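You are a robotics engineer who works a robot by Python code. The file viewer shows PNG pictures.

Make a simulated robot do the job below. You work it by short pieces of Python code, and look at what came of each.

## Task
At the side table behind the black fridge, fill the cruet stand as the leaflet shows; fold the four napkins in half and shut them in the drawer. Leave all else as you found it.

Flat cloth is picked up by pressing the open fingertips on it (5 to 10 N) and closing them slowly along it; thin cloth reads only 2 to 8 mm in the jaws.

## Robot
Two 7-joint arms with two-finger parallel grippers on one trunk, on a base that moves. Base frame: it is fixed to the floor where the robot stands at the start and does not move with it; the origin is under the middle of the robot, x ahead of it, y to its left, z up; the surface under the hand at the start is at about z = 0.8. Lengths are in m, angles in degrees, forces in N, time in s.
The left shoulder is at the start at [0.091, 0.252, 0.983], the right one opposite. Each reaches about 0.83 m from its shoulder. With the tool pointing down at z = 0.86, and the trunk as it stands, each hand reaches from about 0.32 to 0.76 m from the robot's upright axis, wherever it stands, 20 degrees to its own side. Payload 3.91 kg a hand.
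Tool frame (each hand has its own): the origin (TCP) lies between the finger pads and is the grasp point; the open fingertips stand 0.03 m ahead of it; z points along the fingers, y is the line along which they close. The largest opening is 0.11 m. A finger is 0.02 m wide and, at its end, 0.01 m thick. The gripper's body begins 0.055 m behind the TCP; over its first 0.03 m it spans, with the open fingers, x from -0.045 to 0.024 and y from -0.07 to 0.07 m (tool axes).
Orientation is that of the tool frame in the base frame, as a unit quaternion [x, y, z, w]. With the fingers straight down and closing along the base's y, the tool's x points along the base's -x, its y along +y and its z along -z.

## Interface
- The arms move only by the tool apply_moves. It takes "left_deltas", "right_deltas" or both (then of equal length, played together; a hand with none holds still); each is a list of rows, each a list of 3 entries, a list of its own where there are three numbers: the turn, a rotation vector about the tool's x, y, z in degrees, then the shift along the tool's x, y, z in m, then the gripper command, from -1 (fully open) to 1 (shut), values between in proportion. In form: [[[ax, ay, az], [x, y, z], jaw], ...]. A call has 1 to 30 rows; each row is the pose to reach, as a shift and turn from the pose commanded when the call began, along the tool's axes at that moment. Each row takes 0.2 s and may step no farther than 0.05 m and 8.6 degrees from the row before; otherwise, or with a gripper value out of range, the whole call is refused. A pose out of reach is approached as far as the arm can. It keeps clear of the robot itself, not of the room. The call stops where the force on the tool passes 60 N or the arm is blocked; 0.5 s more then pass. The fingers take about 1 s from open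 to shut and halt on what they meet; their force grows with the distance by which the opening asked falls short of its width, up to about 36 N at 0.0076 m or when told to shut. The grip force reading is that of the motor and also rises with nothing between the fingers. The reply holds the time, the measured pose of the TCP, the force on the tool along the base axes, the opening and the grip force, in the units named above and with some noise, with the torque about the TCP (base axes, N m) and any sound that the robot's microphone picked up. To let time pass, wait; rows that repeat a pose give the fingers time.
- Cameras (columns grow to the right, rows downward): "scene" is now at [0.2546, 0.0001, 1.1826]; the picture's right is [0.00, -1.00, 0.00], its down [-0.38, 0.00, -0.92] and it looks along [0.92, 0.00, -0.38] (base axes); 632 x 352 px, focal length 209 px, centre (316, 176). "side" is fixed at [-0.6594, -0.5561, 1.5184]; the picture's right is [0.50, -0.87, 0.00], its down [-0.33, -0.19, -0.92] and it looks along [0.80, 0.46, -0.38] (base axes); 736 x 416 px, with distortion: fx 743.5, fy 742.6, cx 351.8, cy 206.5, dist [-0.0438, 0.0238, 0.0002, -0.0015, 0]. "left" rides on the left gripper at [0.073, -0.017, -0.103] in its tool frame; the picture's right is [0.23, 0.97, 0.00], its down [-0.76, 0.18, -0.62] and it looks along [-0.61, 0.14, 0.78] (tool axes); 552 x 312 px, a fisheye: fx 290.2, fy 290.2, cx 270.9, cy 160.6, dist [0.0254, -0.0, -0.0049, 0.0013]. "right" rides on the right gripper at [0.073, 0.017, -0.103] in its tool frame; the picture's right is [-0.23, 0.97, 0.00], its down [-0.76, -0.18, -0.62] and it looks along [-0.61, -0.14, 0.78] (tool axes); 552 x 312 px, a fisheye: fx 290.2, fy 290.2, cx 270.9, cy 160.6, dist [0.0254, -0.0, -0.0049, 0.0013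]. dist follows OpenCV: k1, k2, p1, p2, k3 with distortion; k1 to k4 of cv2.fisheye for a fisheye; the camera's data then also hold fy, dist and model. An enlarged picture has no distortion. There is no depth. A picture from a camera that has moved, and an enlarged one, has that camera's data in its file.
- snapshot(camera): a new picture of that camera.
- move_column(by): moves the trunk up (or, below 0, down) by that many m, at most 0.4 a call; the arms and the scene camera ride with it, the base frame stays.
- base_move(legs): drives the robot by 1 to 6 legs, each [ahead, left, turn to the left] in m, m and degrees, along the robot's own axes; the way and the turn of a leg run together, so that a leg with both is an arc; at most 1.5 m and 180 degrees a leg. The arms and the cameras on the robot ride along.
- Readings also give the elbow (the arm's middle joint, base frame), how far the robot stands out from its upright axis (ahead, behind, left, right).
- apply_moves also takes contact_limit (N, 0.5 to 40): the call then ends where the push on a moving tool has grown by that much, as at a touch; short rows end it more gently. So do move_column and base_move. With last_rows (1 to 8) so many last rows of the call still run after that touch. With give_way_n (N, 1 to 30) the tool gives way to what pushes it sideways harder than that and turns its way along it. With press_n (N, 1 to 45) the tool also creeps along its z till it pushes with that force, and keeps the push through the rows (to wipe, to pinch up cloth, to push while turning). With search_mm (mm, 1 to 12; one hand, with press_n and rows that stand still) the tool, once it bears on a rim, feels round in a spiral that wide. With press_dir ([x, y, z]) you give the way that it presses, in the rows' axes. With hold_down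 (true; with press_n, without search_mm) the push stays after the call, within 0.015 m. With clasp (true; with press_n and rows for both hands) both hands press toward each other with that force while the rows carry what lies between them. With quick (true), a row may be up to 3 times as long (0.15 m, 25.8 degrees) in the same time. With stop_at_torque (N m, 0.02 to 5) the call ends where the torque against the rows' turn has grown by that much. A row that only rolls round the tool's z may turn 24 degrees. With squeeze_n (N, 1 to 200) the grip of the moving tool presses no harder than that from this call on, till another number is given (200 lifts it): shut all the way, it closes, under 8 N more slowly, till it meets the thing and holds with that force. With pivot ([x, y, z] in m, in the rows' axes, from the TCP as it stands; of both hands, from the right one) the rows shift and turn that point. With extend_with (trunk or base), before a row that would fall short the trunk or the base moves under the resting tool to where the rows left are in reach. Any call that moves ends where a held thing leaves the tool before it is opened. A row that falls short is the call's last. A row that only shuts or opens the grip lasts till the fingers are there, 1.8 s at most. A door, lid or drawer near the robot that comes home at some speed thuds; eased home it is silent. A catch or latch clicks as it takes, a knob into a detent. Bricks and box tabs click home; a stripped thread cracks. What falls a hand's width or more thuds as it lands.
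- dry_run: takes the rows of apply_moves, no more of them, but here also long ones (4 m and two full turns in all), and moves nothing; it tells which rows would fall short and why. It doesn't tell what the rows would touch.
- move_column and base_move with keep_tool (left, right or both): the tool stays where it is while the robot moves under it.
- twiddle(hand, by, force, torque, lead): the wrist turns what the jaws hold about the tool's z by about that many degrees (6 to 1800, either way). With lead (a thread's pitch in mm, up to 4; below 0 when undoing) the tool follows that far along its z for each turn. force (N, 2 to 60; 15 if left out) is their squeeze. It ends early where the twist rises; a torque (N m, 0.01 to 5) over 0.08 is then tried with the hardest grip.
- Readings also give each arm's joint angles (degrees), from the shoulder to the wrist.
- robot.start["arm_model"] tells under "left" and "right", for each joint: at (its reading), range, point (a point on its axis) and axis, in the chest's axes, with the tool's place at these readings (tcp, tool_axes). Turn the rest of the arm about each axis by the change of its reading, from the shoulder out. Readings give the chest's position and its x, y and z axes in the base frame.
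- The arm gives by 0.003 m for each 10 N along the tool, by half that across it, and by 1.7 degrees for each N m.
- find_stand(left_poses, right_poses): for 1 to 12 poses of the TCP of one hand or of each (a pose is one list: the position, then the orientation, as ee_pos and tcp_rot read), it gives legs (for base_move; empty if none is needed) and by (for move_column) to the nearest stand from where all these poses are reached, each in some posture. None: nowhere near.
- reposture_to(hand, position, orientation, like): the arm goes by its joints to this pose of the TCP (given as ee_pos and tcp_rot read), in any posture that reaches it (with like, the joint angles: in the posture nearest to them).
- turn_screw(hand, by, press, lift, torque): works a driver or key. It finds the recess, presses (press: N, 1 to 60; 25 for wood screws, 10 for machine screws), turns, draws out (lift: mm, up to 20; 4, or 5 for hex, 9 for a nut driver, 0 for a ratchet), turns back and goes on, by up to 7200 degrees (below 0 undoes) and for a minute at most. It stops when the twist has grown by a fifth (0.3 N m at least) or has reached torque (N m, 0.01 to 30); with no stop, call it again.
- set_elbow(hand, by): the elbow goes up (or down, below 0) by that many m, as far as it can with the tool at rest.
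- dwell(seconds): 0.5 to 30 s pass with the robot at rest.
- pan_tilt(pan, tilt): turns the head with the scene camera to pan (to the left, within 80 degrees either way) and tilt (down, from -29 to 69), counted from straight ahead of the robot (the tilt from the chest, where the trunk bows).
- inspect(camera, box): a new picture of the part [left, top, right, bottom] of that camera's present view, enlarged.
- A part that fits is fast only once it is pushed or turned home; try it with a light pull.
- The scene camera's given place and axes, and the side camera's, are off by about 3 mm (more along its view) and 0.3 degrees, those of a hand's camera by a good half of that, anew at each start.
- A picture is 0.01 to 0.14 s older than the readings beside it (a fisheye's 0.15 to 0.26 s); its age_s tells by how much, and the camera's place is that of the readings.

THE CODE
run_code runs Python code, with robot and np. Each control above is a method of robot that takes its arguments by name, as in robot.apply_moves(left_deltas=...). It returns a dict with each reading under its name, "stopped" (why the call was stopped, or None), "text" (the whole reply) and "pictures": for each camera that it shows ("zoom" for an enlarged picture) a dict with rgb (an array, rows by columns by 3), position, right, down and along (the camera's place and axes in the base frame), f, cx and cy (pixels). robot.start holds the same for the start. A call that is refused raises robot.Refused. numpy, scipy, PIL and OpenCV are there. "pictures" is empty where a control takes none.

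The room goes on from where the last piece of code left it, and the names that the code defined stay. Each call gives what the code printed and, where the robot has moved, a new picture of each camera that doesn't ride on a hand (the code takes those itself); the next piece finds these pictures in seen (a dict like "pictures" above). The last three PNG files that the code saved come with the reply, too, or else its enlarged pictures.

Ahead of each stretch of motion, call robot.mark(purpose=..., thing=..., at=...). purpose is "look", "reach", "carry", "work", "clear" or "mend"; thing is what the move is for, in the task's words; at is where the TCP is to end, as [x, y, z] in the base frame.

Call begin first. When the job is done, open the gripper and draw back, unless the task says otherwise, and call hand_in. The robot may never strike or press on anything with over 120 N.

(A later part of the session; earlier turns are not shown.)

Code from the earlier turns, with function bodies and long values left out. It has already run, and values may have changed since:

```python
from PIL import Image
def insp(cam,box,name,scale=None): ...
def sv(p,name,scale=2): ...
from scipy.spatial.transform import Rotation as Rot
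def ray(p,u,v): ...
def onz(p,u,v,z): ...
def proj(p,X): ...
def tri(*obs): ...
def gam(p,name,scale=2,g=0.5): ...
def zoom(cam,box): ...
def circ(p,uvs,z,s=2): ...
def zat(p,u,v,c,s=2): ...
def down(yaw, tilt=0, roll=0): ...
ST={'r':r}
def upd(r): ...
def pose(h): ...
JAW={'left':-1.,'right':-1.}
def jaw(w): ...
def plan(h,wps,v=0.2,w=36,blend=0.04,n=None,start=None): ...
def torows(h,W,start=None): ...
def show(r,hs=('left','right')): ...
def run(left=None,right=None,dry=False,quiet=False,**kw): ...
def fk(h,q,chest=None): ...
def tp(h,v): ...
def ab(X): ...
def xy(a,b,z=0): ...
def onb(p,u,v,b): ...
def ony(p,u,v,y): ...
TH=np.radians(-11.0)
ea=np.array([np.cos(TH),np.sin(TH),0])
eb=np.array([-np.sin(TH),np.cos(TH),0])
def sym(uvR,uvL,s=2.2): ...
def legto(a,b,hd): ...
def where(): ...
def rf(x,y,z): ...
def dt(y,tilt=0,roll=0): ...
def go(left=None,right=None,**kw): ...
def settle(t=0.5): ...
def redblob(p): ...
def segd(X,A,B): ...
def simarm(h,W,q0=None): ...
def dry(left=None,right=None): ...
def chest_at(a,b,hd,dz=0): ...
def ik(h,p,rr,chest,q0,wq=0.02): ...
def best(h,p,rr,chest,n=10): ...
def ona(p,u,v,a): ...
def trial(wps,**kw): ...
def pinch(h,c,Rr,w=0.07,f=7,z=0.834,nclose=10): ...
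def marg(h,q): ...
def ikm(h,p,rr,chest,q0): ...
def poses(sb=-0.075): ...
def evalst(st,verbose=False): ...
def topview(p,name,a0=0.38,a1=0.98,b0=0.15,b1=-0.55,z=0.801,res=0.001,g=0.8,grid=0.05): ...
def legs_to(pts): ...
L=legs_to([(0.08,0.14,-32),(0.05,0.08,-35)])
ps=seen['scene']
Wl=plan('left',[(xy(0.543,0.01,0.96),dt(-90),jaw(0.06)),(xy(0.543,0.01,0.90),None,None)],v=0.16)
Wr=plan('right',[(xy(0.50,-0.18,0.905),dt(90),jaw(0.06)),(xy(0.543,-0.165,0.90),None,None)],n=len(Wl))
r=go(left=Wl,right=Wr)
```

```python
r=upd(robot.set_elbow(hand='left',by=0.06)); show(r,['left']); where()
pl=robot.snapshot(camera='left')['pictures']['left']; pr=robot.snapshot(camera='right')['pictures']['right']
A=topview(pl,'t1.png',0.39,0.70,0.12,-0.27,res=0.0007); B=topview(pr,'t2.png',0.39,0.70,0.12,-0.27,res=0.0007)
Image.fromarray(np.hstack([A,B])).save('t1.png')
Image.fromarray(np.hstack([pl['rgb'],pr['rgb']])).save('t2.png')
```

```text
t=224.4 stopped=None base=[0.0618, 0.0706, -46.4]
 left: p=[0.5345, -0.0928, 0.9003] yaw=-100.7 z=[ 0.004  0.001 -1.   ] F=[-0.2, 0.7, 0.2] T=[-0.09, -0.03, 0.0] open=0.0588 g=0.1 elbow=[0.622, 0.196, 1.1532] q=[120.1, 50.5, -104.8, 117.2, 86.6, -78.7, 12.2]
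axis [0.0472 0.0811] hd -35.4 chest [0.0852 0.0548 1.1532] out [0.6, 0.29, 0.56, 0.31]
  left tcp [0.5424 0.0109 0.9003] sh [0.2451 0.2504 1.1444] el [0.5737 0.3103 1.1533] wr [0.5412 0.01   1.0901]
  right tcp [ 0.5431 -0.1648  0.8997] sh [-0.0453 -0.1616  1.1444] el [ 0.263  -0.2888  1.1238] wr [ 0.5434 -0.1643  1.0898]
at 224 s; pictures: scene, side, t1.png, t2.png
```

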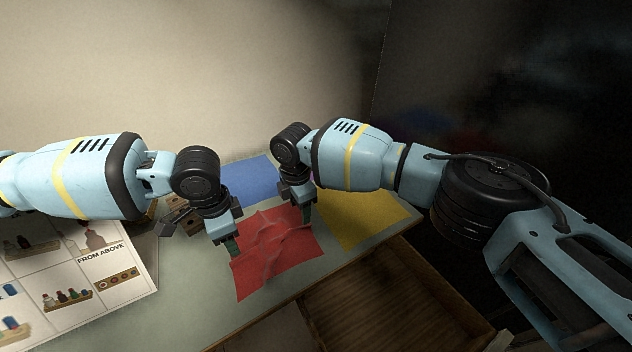

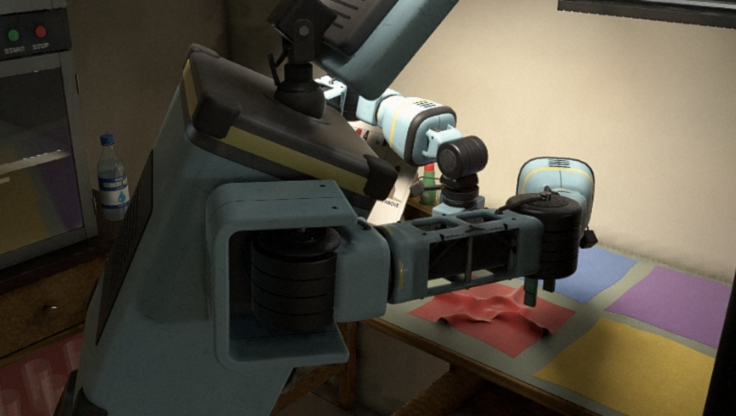

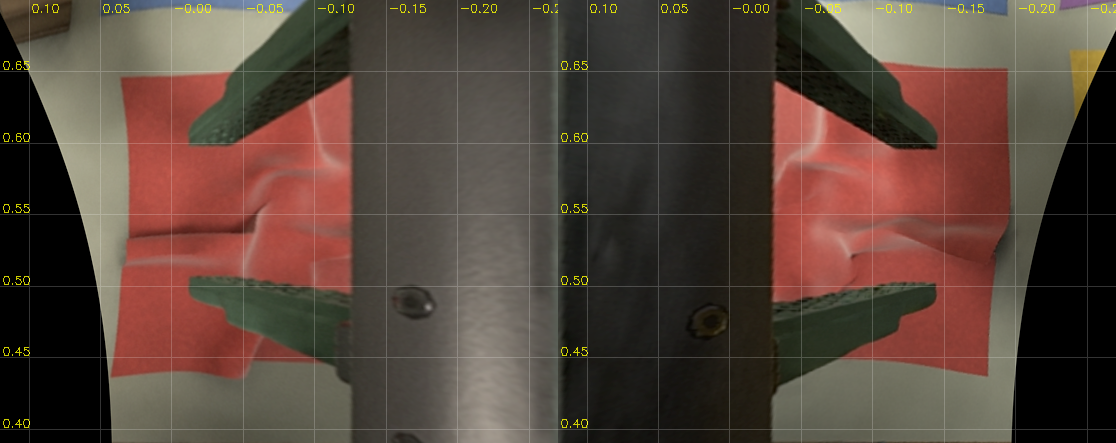

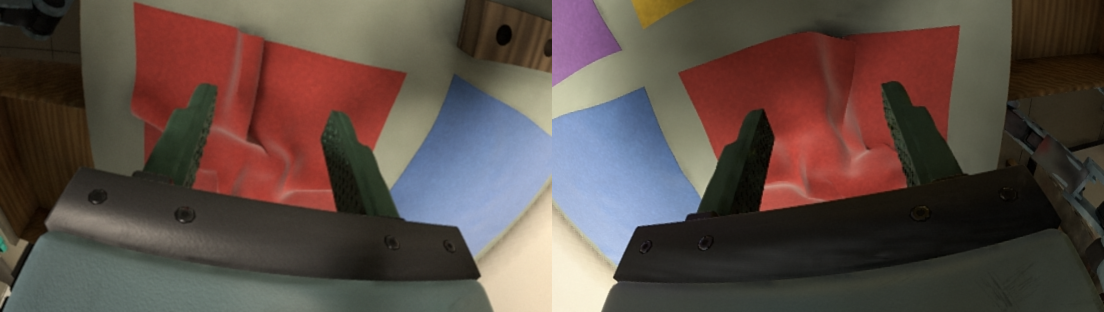

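```python
def close2(w,f=7,n=12,hs=('left','right')):
    js=[jaw(w)]*4+list(np.linspace(jaw(w),1,n+1)[1:])+[1.0,1.0]
    rows=[]
    for i,j in enumerate(js):
        k=min(max(i-3,0),n)
        rows.append([[0,0,0],[0.00015*k,0,0],float(j)])
    r=upd(robot.apply_moves(**{h+'_deltas':rows for h in hs},press_n=f))
    for h in hs: JAW[h]=1.0
    show(r,hs); return r
def hands(name='h.png',s=1):
    pl=robot.snapshot(camera='left')['pictures']['left']; pr=robot.snapshot(camera='right')['pictures']['right']
    im=Image.fromarray((255*(np.hstack([pl['rgb'],pr['rgb']])/255.)**0.8).astype(np.uint8)); im.resize((int(im.width*s),int(im.height*s)),Image.LANCZOS).save(name); return pl,pr
w=0.066
Wl=plan('left',[(xy(0.542,0.006,0.835),dt(-90),jaw(w))],v=0.08)
Wr=plan('right',[(xy(0.5445,-0.165,0.835),dt(90),jaw(w))],n=len(Wl))
r=go(left=Wl,right=Wr)
robot.mark(purpose='work',thing='red napkin',at=[float(x) for x in xy(0.5445,-0.165,0.832)])
r=close2(w); where()
pl,pr=hands(s=1.3)
```

```text
t=226.7 stopped=None base=[0.0617, 0.0706, -46.4]
 left: p=[0.5327, -0.0981, 0.8348] yaw=-101.2 z=[-0.003  0.    -1.   ] F=[-0.3, 0.5, 0.4] T=[-0.07, -0.05, 0.0] open=0.0647 g=0.1 elbow=[0.621, 0.1822, 1.1199] q=[112.3, 48.0, -106.8, 113.0, 79.9, -73.0, 11.9]
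 right: p=[0.5035, -0.2651, 0.8354] yaw=79.1 z=[ 0.003  0.005 -1.   ] F=[-0.3, 0.0, -0.3] T=[0.01, -0.03, -0.01] open=0.0658 g=0.0 elbow=[0.205, -0.3209, 1.085] q=[106.2, -9.4, -97.9, 52.0, 86.3, -78.9, -63.0]
  >> left joints allow a turn about the tool's z of: [180.0, -160.0]
  >> right joints allow a turn about the tool's z of: [230.0, -100.0]
t=233.0 stopped=None base=[0.0618, 0.0706, -46.4]
 left: p=[0.5321, -0.097, 0.8326] yaw=-101.3 z=[-0.001 -0.006 -1.   ] F=[-0.8, -0.3, 5.5] T=[-0.04, -0.08, 0.02] open=0.0022 g=35.8 elbow=[0.6211, 0.1841, 1.1171] q=[111.6, 48.3, -106.6, 113.2, 79.1, -72.6, 11.8]
 right: p=[0.5026, -0.2656, 0.8332] yaw=79.4 z=[ 0.     0.003 -1.   ] F=[-2.9, 0.1, 7.9] T=[0.03, 0.05, -0.03] open=0.0025 g=35.6 elbow=[0.2051, -0.3201, 1.0829] q=[105.8, -9.5, -97.6, 51.5, 85.8, -79.1, -63.5]
  >> left_mean force: [-1.13, -0.11, 6.36]
  >> right_mean force: [-1.29, 1.03, 6.31]
  >> left joints allow a turn about the tool's z of: [180.0, -160.0]
  >> right joints allow a turn about the tool's z of: [240.0, -100.0]
axis [0.0472 0.0811] hd -35.4 chest [0.0844 0.0552 1.1532] out [0.6, 0.29, 0.55, 0.32]
  left tcp [0.5408 0.0063 0.8326] sh [0.2443 0.2508 1.1445] el [0.5738 0.2991 1.1174] wr [0.5412 0.0075 1.0221]
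  right tcp [ 0.544  -0.1648  0.8332] sh [-0.0461 -0.1611  1.1443] el [ 0.262  -0.2751  1.0831] wr [ 0.5443 -0.1654  1.0234]
at 233 s; pictures: scene, side, h.png
```

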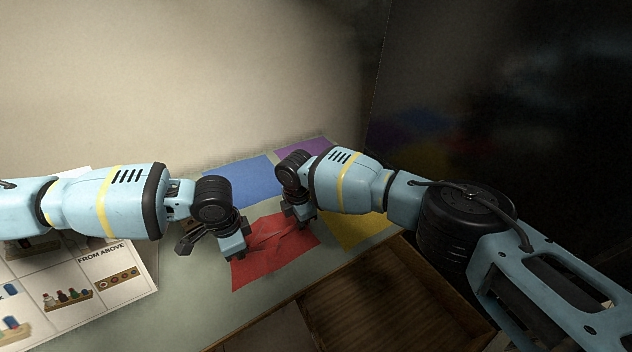

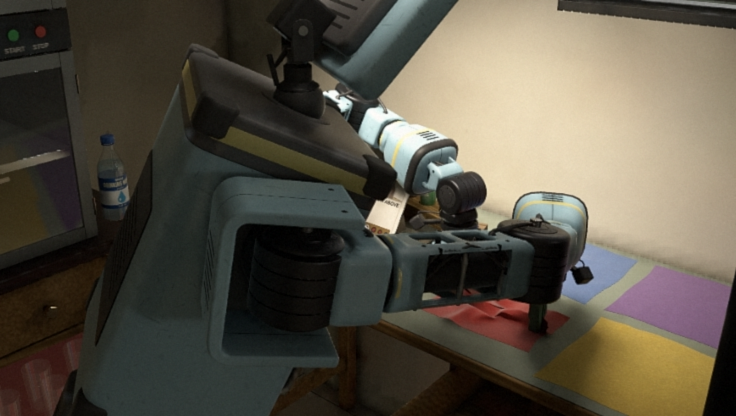

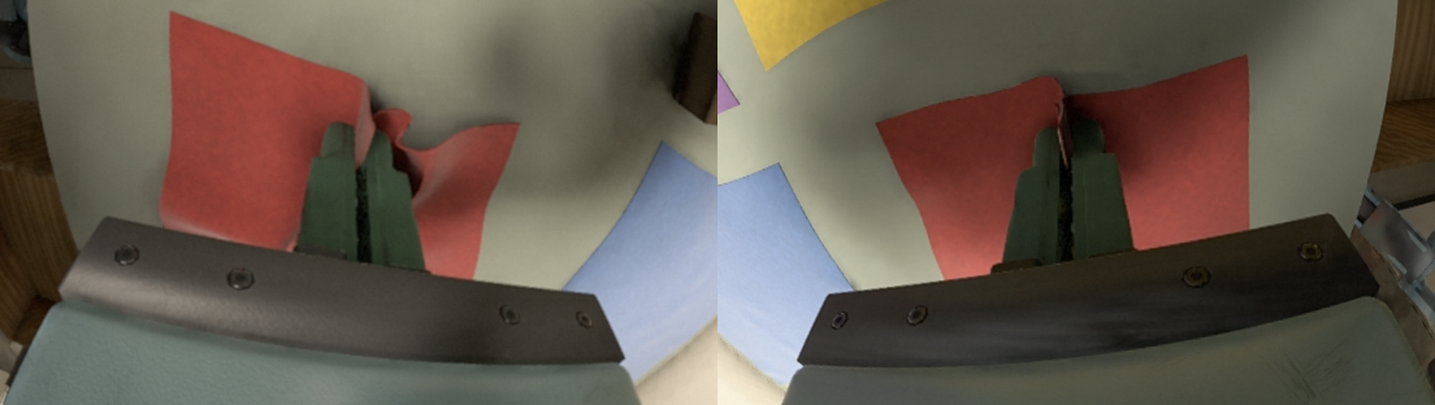

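```python
for nm,p,(u,v) in [('NL',pl,(171,12)),('FL',pl,(519,123)),('FR',pr,(876-717.6,123)),('NR',pr,(1248-717.6,55))]:
    print(nm,ab(onz(p,u/1.3,v/1.3,0.801)))
z1=zoom('left',[200,30,420,190]); gam(z1,'z1.png',1.6,0.7)
z2=zoom('right',[170,30,390,190]); gam(z2,'z2.png',1.6,0.7)
z3=zoom('scene',[210,195,340,305]); gam(z3,'z3.png',1.6,0.7)
```

```text
NL [0.4638 0.0484 0.801 ]
FL [0.6056 0.0335 0.801 ]
FR [ 0.6211 -0.1965  0.801 ]
NR [ 0.4673 -0.1911  0.801 ]
at 233 s; pictures: z1.png, z2.png, z3.png
```

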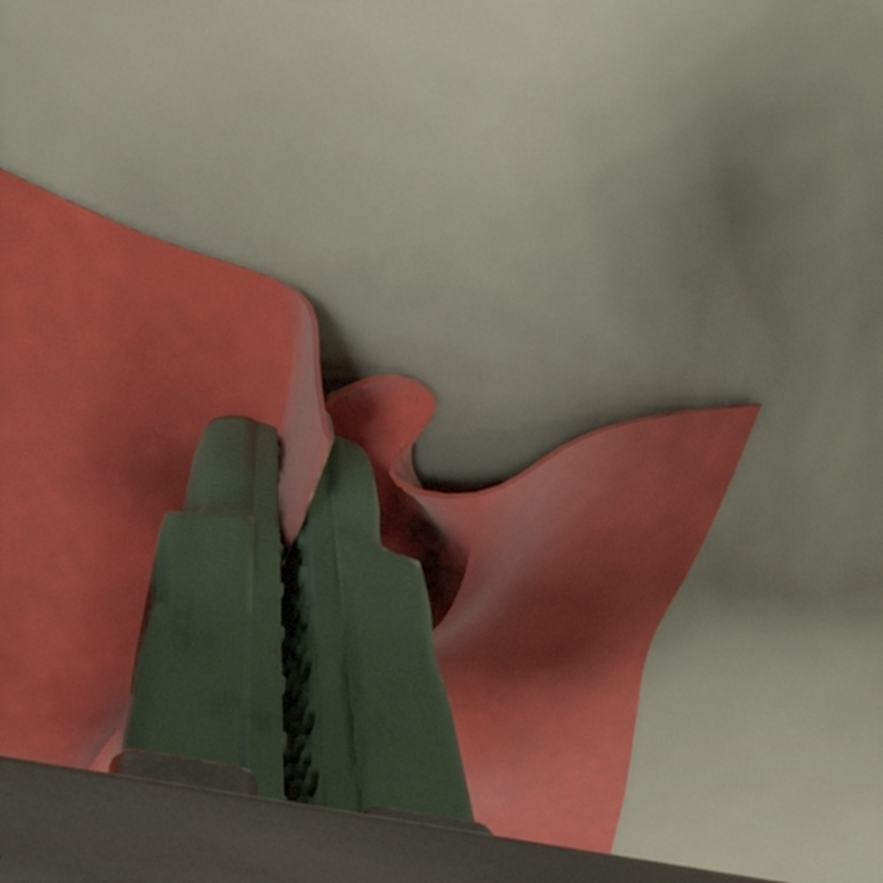

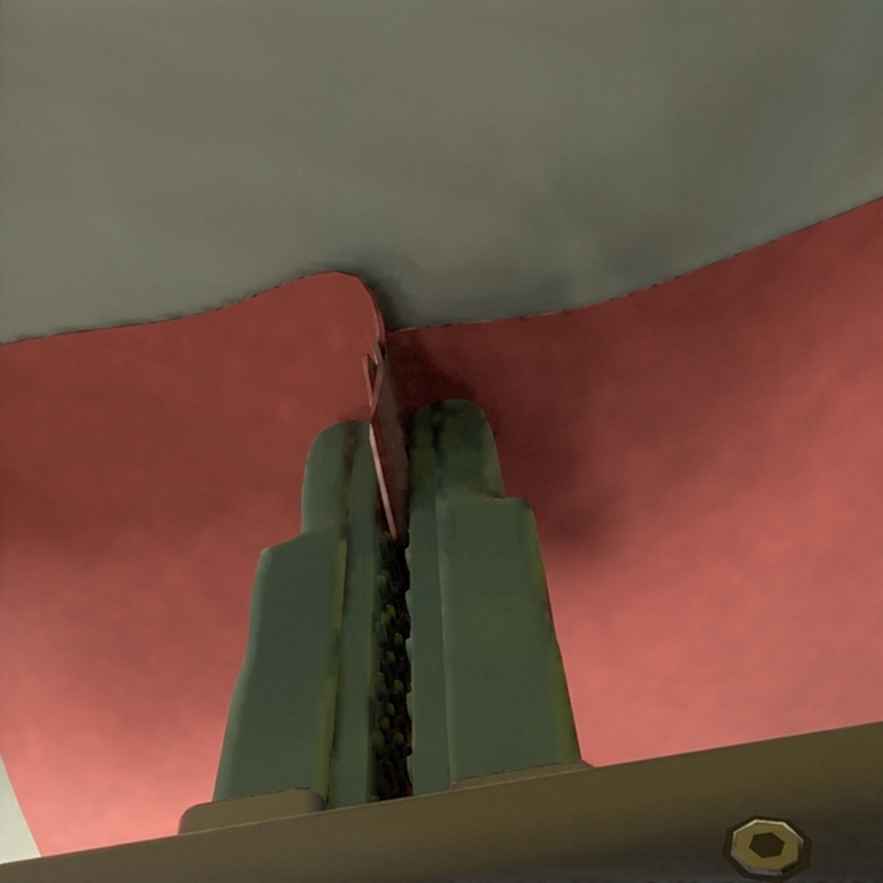

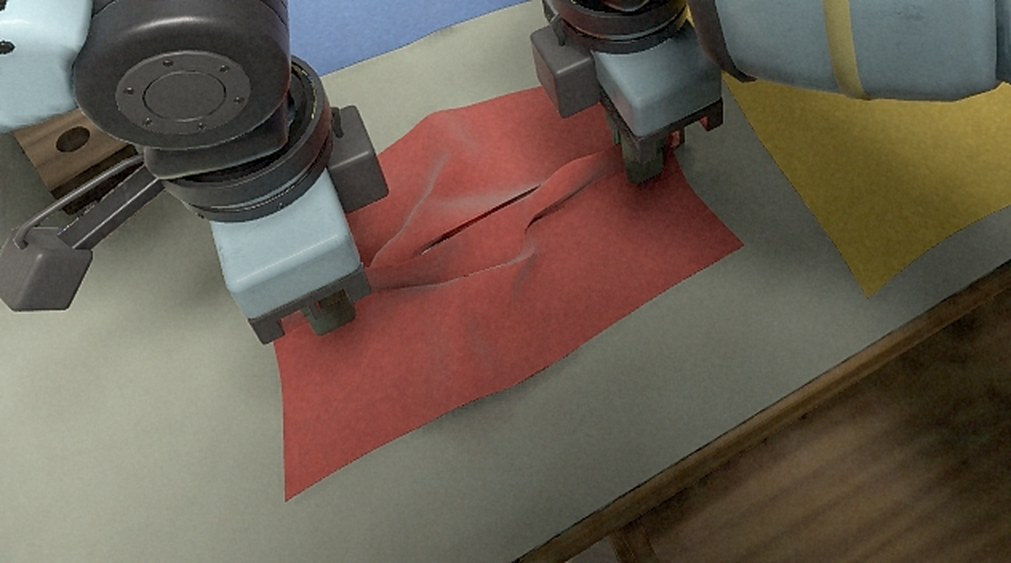

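```python
robot.mark(purpose='work',thing='red napkin',at=[float(x) for x in xy(0.53,-0.172,0.945)])
Wl=plan('left',[(xy(0.542,0.010,0.87),dt(-90),1),(xy(0.53,0.013,0.945),None,1)],v=0.09)
Wr=plan('right',[(xy(0.543,-0.169,0.87),dt(90),1),(xy(0.53,-0.172,0.945),None,1)],n=len(Wl))
r=go(left=Wl,right=Wr); where()
pl,pr=hands(s=1.3)
z3=zoom('scene',[200,170,350,305]); gam(z3,'z3.png',1.6,0.7)
z4=zoom('side',[400,230,600,380]); gam(z4,'z4.png',1.6,0.7)
```

```text
t=235.2 stopped=None base=[0.0617, 0.0706, -46.4]
 left: p=[0.5234, -0.0903, 0.9422] yaw=-101.3 z=[-0.005  0.003 -1.   ] F=[-1.4, -5.3, 0.3] T=[-0.17, 0.0, 0.01] open=0.0022 g=36.3 elbow=[0.6218, 0.2001, 1.165] q=[121.9, 51.3, -99.7, 119.6, 91.1, -83.8, 12.7]
 right: p=[0.488, -0.2683, 0.942] yaw=79.1 z=[ 0.002  0.007 -1.   ] F=[1.1, 5.9, -0.8] T=[0.11, -0.06, -0.03] open=0.0025 g=36.5 elbow=[0.1901, -0.352, 1.1418] q=[115.5, -3.7, -92.0, 63.5, 90.8, -87.7, -58.1]
  >> left joints allow a turn about the tool's z of: [180.0, -160.0]
  >> right joints allow a turn about the tool's z of: [230.0, -110.0]
axis [0.0471 0.0811] hd -35.4 chest [0.0848 0.0549 1.1542] out [0.6, 0.29, 0.56, 0.31]
  left tcp [0.531  0.0112 0.9422] sh [0.2447 0.2505 1.1455] el [0.572  0.3148 1.1644] wr [0.5319 0.0107 1.1315]
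  right tcp [ 0.5302 -0.1703  0.942 ] sh [-0.0457 -0.1614  1.1455] el [ 0.2538 -0.3097  1.1418] wr [ 0.5301 -0.1722  1.1317]
at 236 s; pictures: scene, side, h.png, z3.png, z4.png
```

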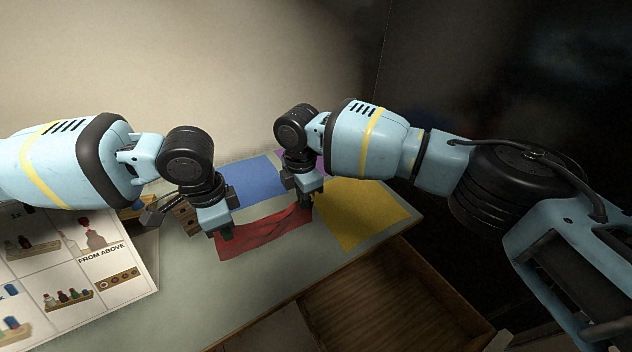

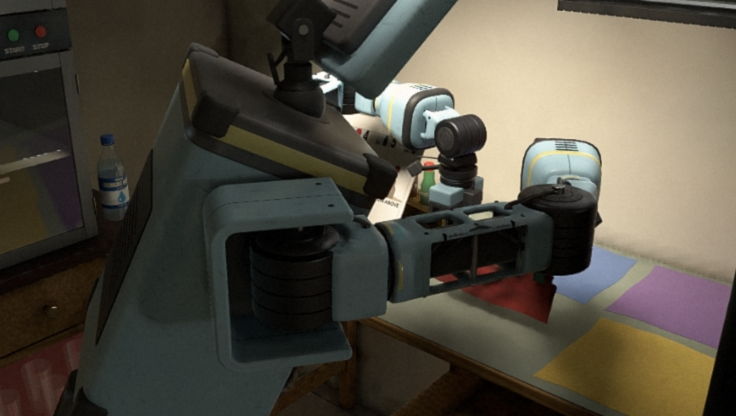

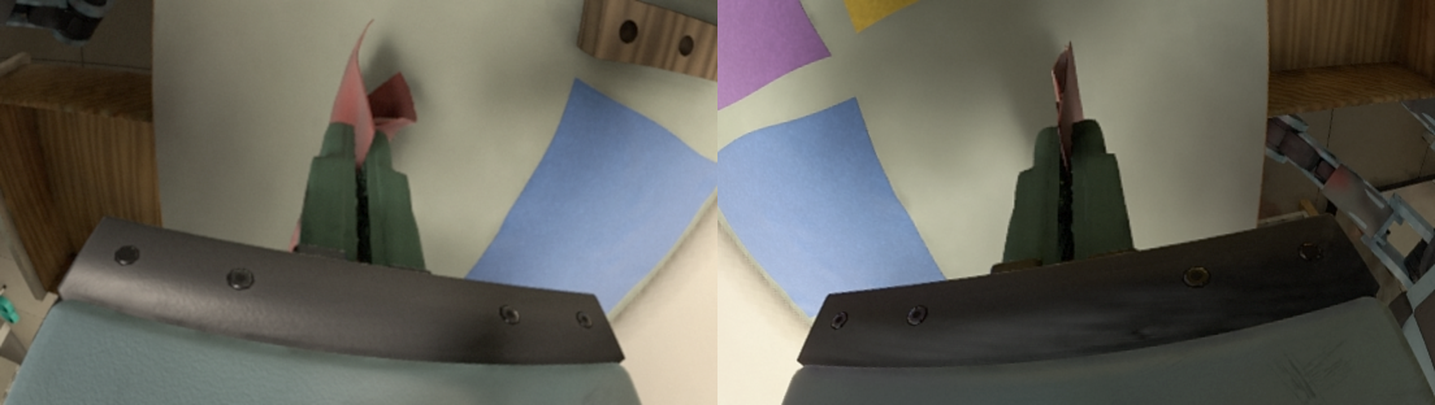

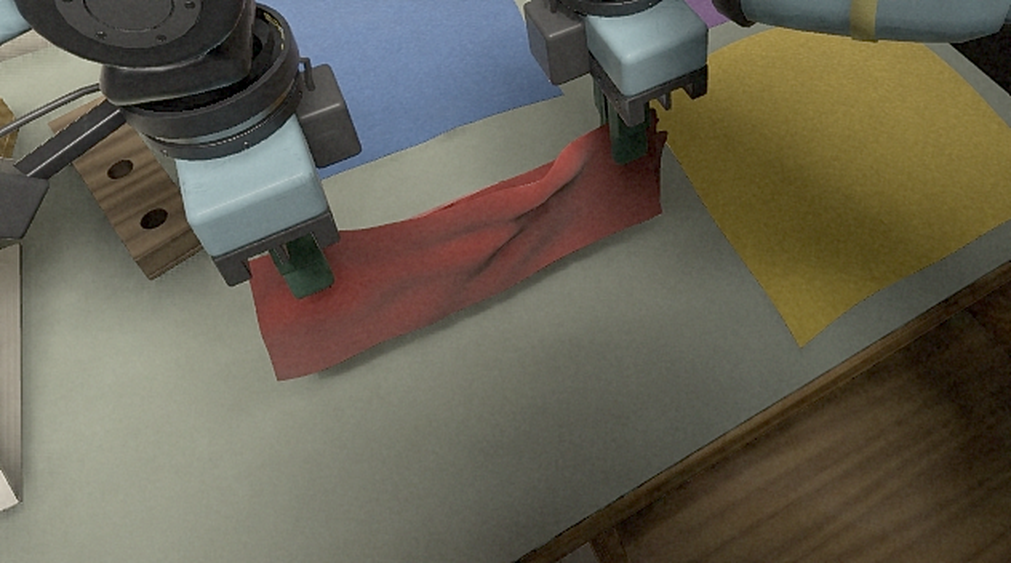

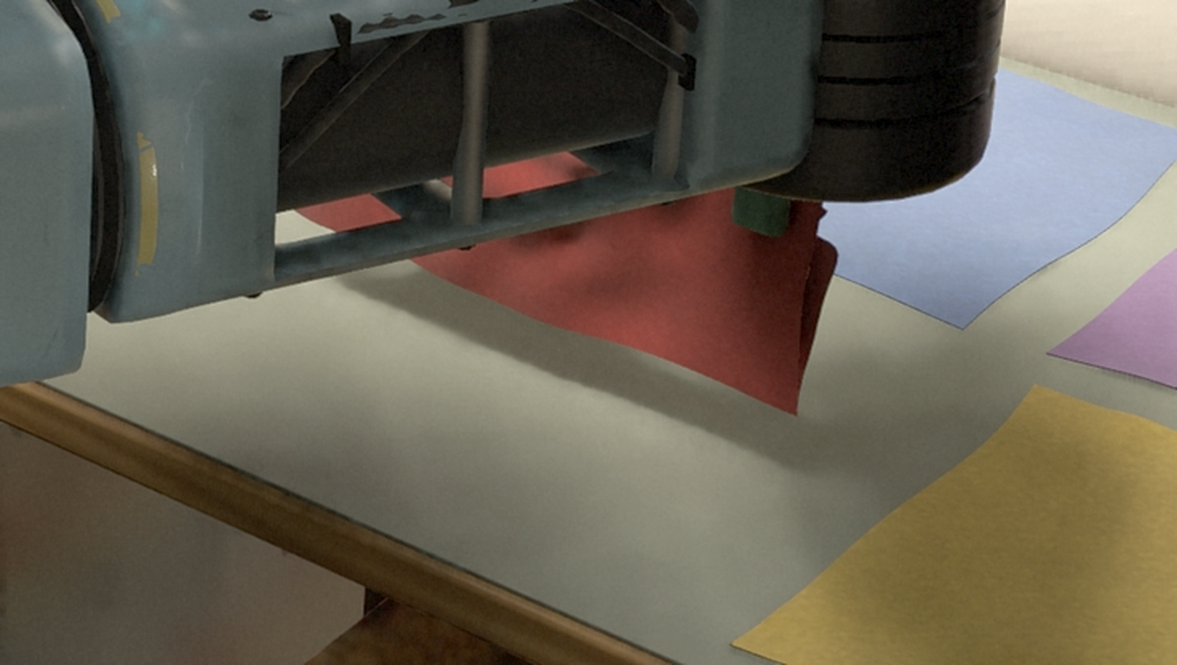

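```python
zd=zoom('scene',[285,215,535,352]); gam(zd,'z1.png',2,0.45); print(zd['rgb'].shape)
def onB(p,u,v,b):
    o,d=ray(p,u,v); t=(b-o@eb)/(d@eb); return ab(o+t*d)
def onA(p,u,v,a):
    o,d=ray(p,u,v); t=(a-o@ea)/(d@ea); return ab(o+t*d)
BC=-0.262
def pair(pts,half,v=0.15,n=None,blend=0.03,jw=None):
    """pts: (a,b_centre,z,lean,jaw); lean>0: fingers point toward +a"""
    W={}
    for h,s,yw in (('left',1,-90),('right',-1,90)):
        wp=[(xy(a,b+s*half,z),Rot.from_rotvec(-np.radians(ln)*eb)*dt(yw),j) for a,b,z,ln,j in pts]
        W[h]=plan(h,wp,v=v,n=n,blend=blend); n=len(W[h])
    return W
print((Rot.from_rotvec(-np.radians(20)*eb)*dt(-90)).apply([0,0,1])@ea)
W=pair([(0.40,BC+0.03,0.935,0,1),(0.352,BC,0.88,0,1),(0.352,BC,0.785,0,1),(0.335,BC,0.762,0,1),(0.305,BC,0.738,5,1),(0.28,BC,0.712,12,1),(0.262,BC,0.698,18,1),(0.21,BC,0.698,18,1)],0.089)
for h in W:
    for q,e,el in simarm(h,W[h])[::2]: print(h,q.round(0),round(e,1),el.round(2))
run(**W,dry=True)
```

```text
(352, 632, 3)
0.3420201433256687
left [ 122.   49. -100.  120.   91.  -84.   15.] 0.0 [0.57 0.3  1.17]
left [121.  41. -99. 118.  91. -83.  22.] 0.0 [0.58 0.25 1.17]
left [121.  31. -98. 115.  91. -83.  29.] 0.0 [0.57 0.2  1.17]
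left [120.  21. -98. 111.  91. -83.  34.] 0.0 [0.56 0.14 1.16]
left [117.  13. -99. 107.  89. -81.  38.] 0.0 [0.54 0.1  1.15]
left [ 113.    8. -103.  103.   84.  -78.   41.] 0.0 [0.53 0.07 1.12]
left [ 107.    7. -107.   99.   78.  -74.   40.] 0.0 [0.52 0.07 1.09]
left [ 103.    2. -111.   96.   72.  -72.   44.] 0.0 [0.5  0.05 1.06]
left [  99.   -7. -117.   92.   64.  -76.   55.] 0.0 [0.46 0.02 1.03]
left [  94.  -17. -122.   87.   59.  -82.   63.] 0.0 [ 0.4  -0.01  1.02]
left [  92.  -20. -122.   86.   59.  -83.   65.] 0.0 [ 0.39 -0.02  1.01]
right [116.  -1. -92.  67.  91. -88. -57.] 0.0 [ 0.25 -0.32  1.14]
right [116.   8. -92.  78.  90. -87. -56.] 0.0 [ 0.22 -0.37  1.14]
right [116.  18. -93.  87.  90. -87. -56.] 0.0 [ 0.18 -0.41  1.14]
right [116.  27. -93.  94.  90. -87. -58.] 0.0 [ 0.14 -0.44  1.14]
right [113.  35. -95. 100.  87. -84. -60.] 0.0 [ 0.1  -0.46  1.13]
right [109.  38. -97. 102.  83. -80. -61.] 0.0 [ 0.07 -0.47  1.11]
right [ 104.   37. -100.   98.   78.  -75.  -62.] 0.0 [ 0.08 -0.47  1.08]
right [  99.   40. -103.  100.   72.  -68.  -60.] 0.0 [ 0.06 -0.47  1.06]
right [  93.   48. -105.  108.   57.  -57.  -54.] 0.0 [ 0.   -0.48  1.04]
right [  86.   57. -105.  115.   42.  -48.  -49.] 0.0 [-0.06 -0.48  1.04]
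right [  85.   61. -106.  118.   39.  -47.  -48.] 0.0 [-0.08 -0.48  1.04]
every row is in reach
at 236 s; pictures: scene, side, z1.png
```

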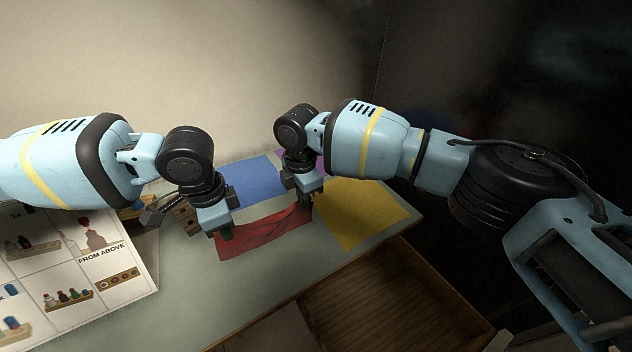

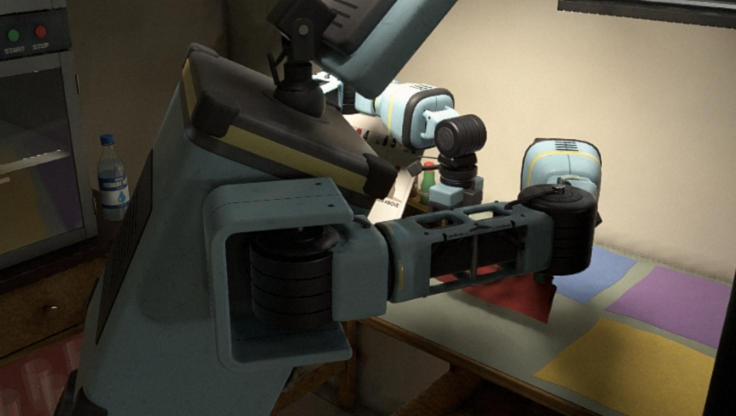

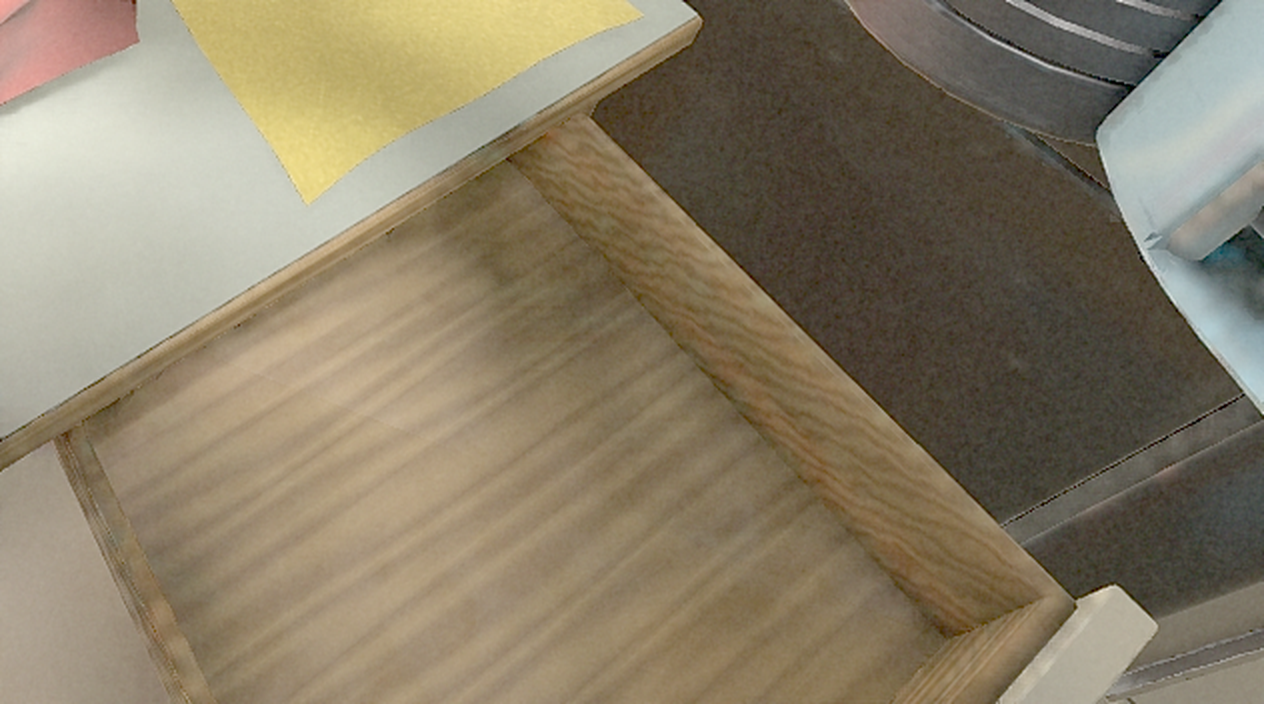

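```python
for zt in (0.745,0.755,0.765):
    T=ab(onz(zd,1050/2,597/2,zt)); 
    print('top',T,'floor via b',onB(zd,952/2,637/2,T[1]),'via a',onA(zd,952/2,637/2,T[0]),'left top in/out',ab(onz(zd,190/2,702/2,zt)),ab(onz(zd,170/2,702/2,zt)),'panel',ab(onz(zd,1113/2,585/2,zt+0.005)))
print('table edge',ab(onz(zd,700/2,15/2,0.80)),ab(onz(zd,2/2,440/2,0.80)))
print('left floor line',onB(zd,85/2,425/2,-0.09),onB(zd,215/2,700/2,-0.09))
```

```text
top [ 0.1115 -0.4336  0.745 ] floor via b [ 0.1125 -0.4336  0.6591] via a [ 0.1115 -0.4381  0.6519] left top in/out [ 0.2755 -0.0789  0.745 ] [ 0.2798 -0.0715  0.745 ] panel [ 0.1005 -0.4593  0.75  ]
top [ 0.1132 -0.4266  0.755 ] floor via b [ 0.1142 -0.4266  0.6706] via a [ 0.1132 -0.431   0.6635] left top in/out [ 0.2744 -0.0779  0.755 ] [ 0.2786 -0.0707  0.755 ] panel [ 0.1024 -0.4518  0.76  ]
top [ 0.1149 -0.4196  0.765 ] floor via b [ 0.1159 -0.4196  0.6821] via a [ 0.1149 -0.4239  0.6751] left top in/out [ 0.2733 -0.077   0.765 ] [ 0.2775 -0.0699  0.765 ] panel [ 0.1043 -0.4443  0.77  ]
table edge [ 0.3904 -0.5163  0.8   ] [ 0.3897 -0.0484  0.8   ]
left floor line [ 0.3948 -0.09    0.741 ] [ 0.2722 -0.09    0.7304]
at 236 s; pictures: none, as the robot has not moved
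```

```python
BC=-0.259
robot.mark(purpose='carry',thing='red napkin',at=[float(x) for x in xy(0.262,BC-0.089,0.695)])
W=pair([(0.36,BC+0.005,0.94,0,1),(0.352,BC,0.87,0,1),(0.352,BC,0.785,0,1)],0.089,v=0.2)
go(**W)
W=pair([(0.332,BC,0.757,0,1),(0.305,BC,0.735,5,1),(0.28,BC,0.71,12,1),(0.262,BC,0.696,18,1)],0.089,v=0.09,blend=0.015)
go(**W); where()
pl,pr=hands(s=1.3)
z3=zoom('scene',[290,230,500,352]); gam(z3,'z3.png',2,0.5)
```

```text
t=239.2 stopped=None base=[0.0617, 0.0706, -46.4]
 left: p=[0.3148, -0.2333, 0.7844] yaw=-100.9 z=[ 0.001 -0.002 -1.   ] F=[-0.9, -1.8, 0.2] T=[-0.11, -0.04, -0.01] open=0.0022 g=36.5 elbow=[0.522, -0.029, 1.077] q=[106.1, 6.7, -109.0, 98.0, 76.7, -71.8, 40.5]
 right: p=[0.2779, -0.4105, 0.7848] yaw=78.6 z=[ 0.002 -0.006 -1.   ] F=[0.6, 2.6, -0.3] T=[0.02, -0.01, -0.02] open=0.0025 g=35.9 elbow=[-0.0099, -0.469, 1.071] q=[102.1, 36.4, -100.4, 97.0, 75.7, -73.1, -61.0]
  >> left joints allow a turn about the tool's z of: [210.0, -160.0]
  >> right joints allow a turn about the tool's z of: [240.0, -110.0]
t=241.8 stopped=None base=[0.0617, 0.0706, -46.4]
 left: p=[0.2242, -0.2167, 0.6955] yaw=-101.1 z=[ 0.305 -0.053 -0.951] F=[0.2, -0.5, 1.1] T=[-0.04, 0.07, -0.02] open=0.0022 g=36.3 elbow=[0.4141, -0.079, 1.01] q=[93.6, -13.4, -120.3, 88.2, 57.6, -81.9, 60.1]
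 right: p=[0.1902, -0.3926, 0.6969] yaw=79.1 z=[ 0.299 -0.058 -0.952] F=[0.6, 0.1, 0.1] T=[0.11, 0.08, 0.01] open=0.0025 g=36.0 elbow=[-0.1221, -0.4602, 1.032] q=[87.4, 53.2, -105.1, 111.4, 44.1, -48.7, -49.3]
  >> left joints allow a turn about the tool's z of: [60.0, -160.0]
  >> right joints allow a turn about the tool's z of: [300.0, -150.0]
axis [0.0471 0.0811] hd -35.4 chest [0.0849 0.0551 1.1541] out [0.46, 0.29, 0.32, 0.57]
  left tcp [ 0.2614 -0.1699  0.6955] sh [0.2448 0.2507 1.1453] el [0.4213 0.0011 1.0104] wr [ 0.2027 -0.1705  0.8762]
  right tcp [ 0.2616 -0.3491  0.6969] sh [-0.0455 -0.1612  1.1453] el [-0.0324 -0.4753  1.032 ] wr [ 0.2038 -0.3491  0.8785]
at 242 s; pictures: scene, side, h.png, z3.png
```

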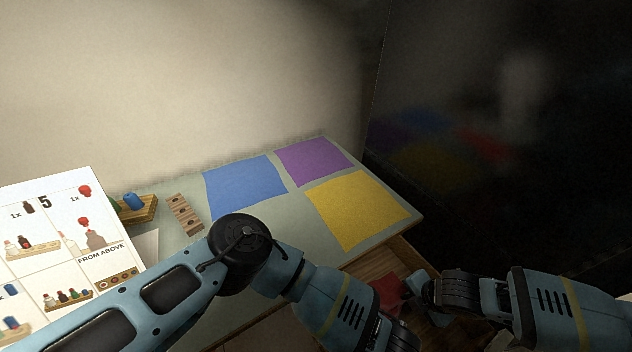

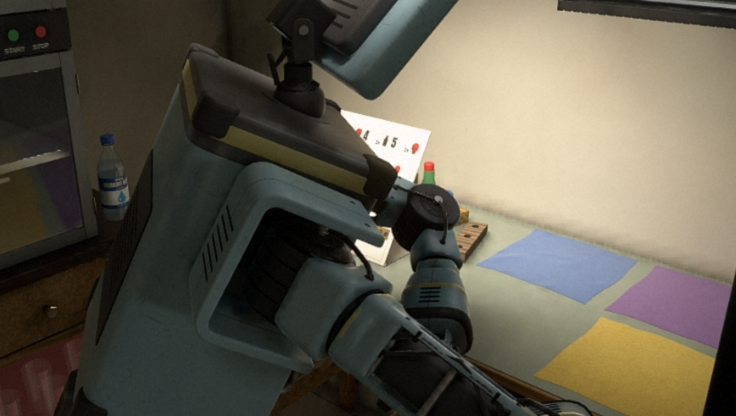

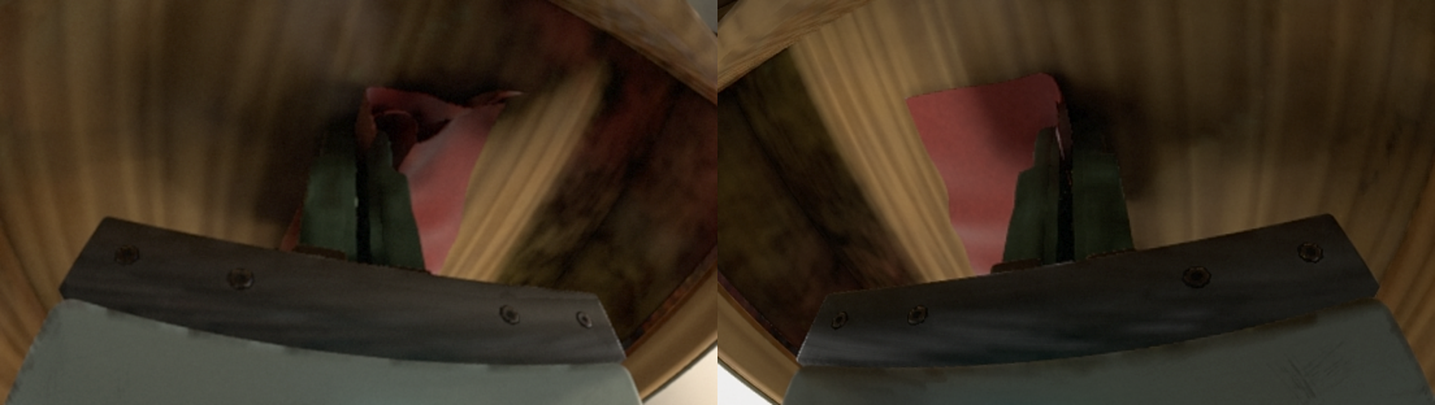

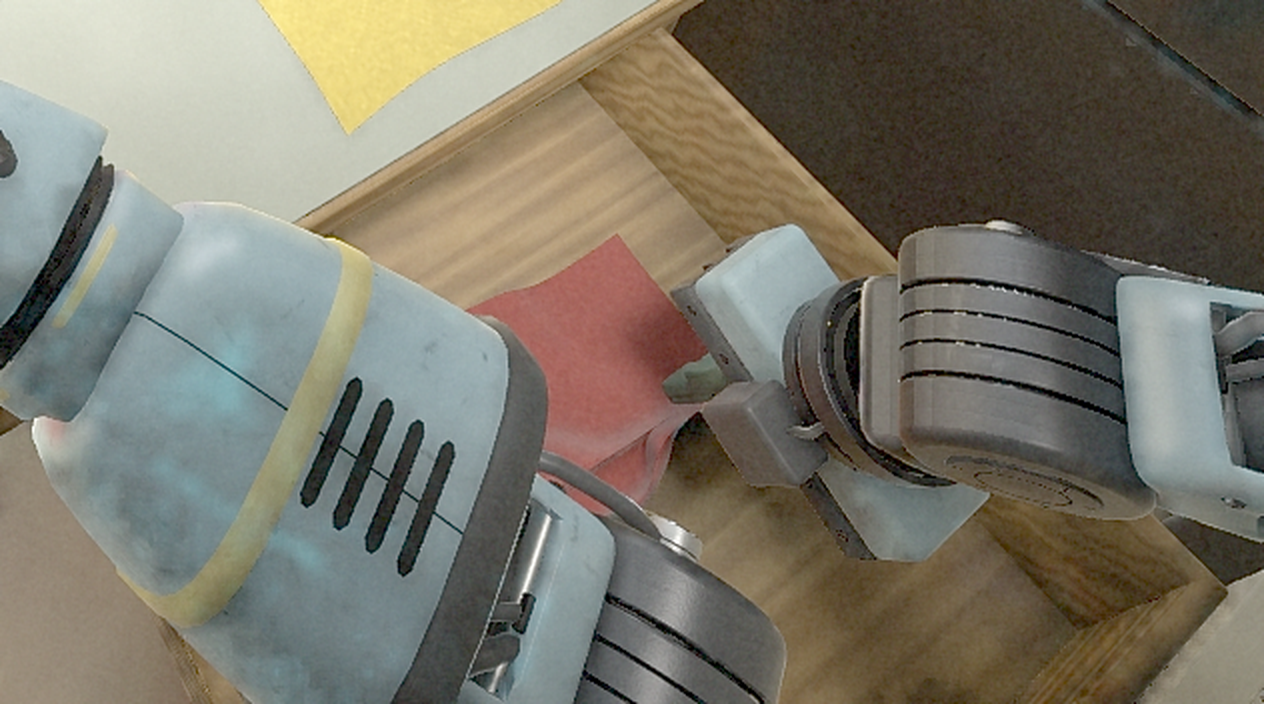

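```python
o1,d1=ray(z3,618/2,233/2); o2,d2=ray(pr,(906-717.6)/1.3,98/1.3)
def tri2(*rays):
    A=np.zeros((3,3));b=np.zeros(3)
    for o,d in rays:
        M=np.eye(3)-np.outer(d,d);A+=M;b+=M@o
    X=np.linalg.solve(A,b); return ab(X),[round(float(np.linalg.norm(np.cross(X-o,d))),4) for o,d in rays]
print(tri2((o1,d1),(o2,d2)))
z1=zoom('left',[220,30,430,220]); gam(z1,'z1.png',1.6,0.6)
z2=zoom('right',[110,30,320,220]); gam(z2,'z2.png',1.6,0.6)
```

```text
(array([ 0.343 , -0.3806,  0.6674]), [0.0018, 0.0018])
at 242 s; pictures: z1.png, z2.png
```

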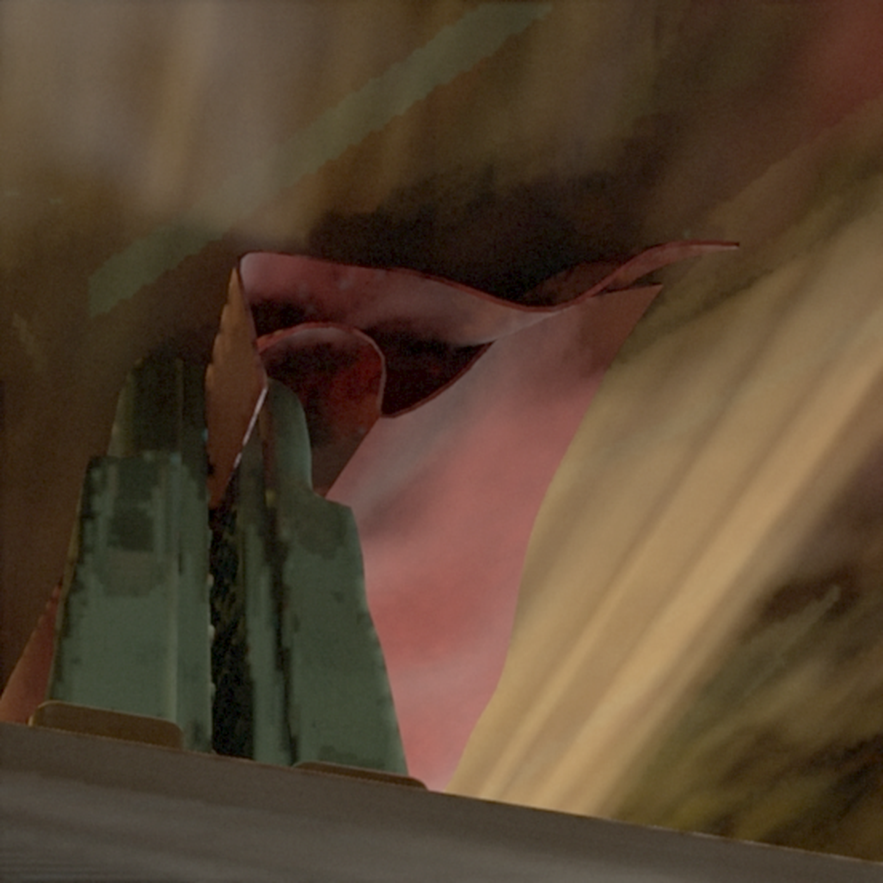

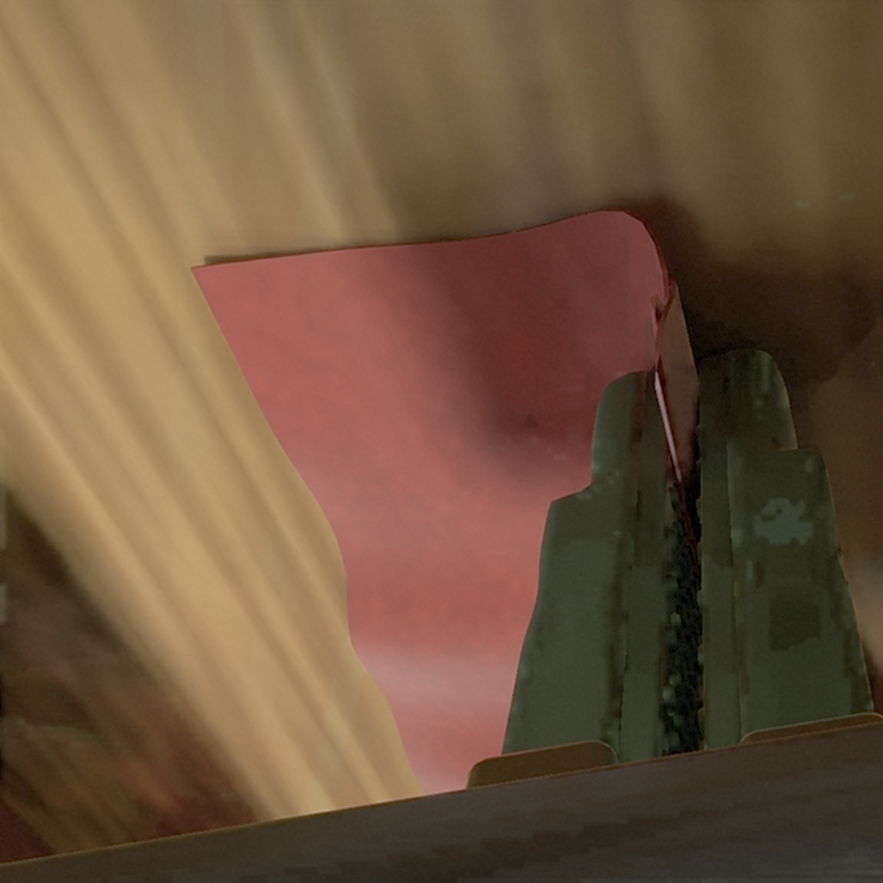

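```python
robot.mark(purpose='clear',thing='red napkin',at=[float(x) for x in xy(0.20,BC-0.089,0.78)])
j=jaw(0.026)
W=pair([(0.258,BC,0.703,18,j)],0.089,n=2)
go(**W,quiet=True)
W=pair([(0.215,BC,0.708,12,j),(0.195,BC,0.73,6,j),(0.21,BC,0.79,0,j)],0.089,v=0.08,blend=0.015)
go(**W); where()
pl,pr=hands(s=1.3)
z3=zoom('scene',[290,230,500,352]); gam(z3,'z3.png',2,0.5)
```

```text
t=245.3 stopped=None base=[0.0618, 0.0706, -46.4]
 left: p=[0.1741, -0.2057, 0.7904] yaw=-100.9 z=[-0.005 -0.009 -1.   ] F=[-0.3, 0.4, 0.3] T=[-0.04, -0.05, 0.0] open=0.0263 g=0.0 elbow=[0.4479, -0.0681, 1.025] q=[95.6, -7.0, -103.9, 101.9, 67.4, -83.4, 57.9]
 right: p=[0.1405, -0.3818, 0.7902] yaw=79.0 z=[-0.006  0.001 -1.   ] F=[-0.4, 0.3, -0.5] T=[-0.04, -0.04, 0.0] open=0.0255 g=0.0 elbow=[-0.1351, -0.4729, 1.0851] q=[100.6, 57.9, -104.3, 123.1, 67.6, -72.5, -55.4]
  >> left joints allow a turn about the tool's z of: [230.0, -140.0]
  >> right joints allow a turn about the tool's z of: [230.0, -120.0]
axis [0.0472 0.0811] hd -35.4 chest [0.0852 0.0551 1.1543] out [0.44, 0.29, 0.31, 0.59]
  left tcp [ 0.2102 -0.1687  0.7904] sh [0.245  0.2507 1.1455] el [0.4533 0.0188 1.0251] wr [ 0.2108 -0.1667  0.9803]
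  right tcp [ 0.2108 -0.348   0.7902] sh [-0.0453 -0.1613  1.1455] el [-0.0417 -0.4899  1.085 ] wr [ 0.2119 -0.3483  0.9805]
at 245 s; pictures: scene, side, h.png, z3.png
```

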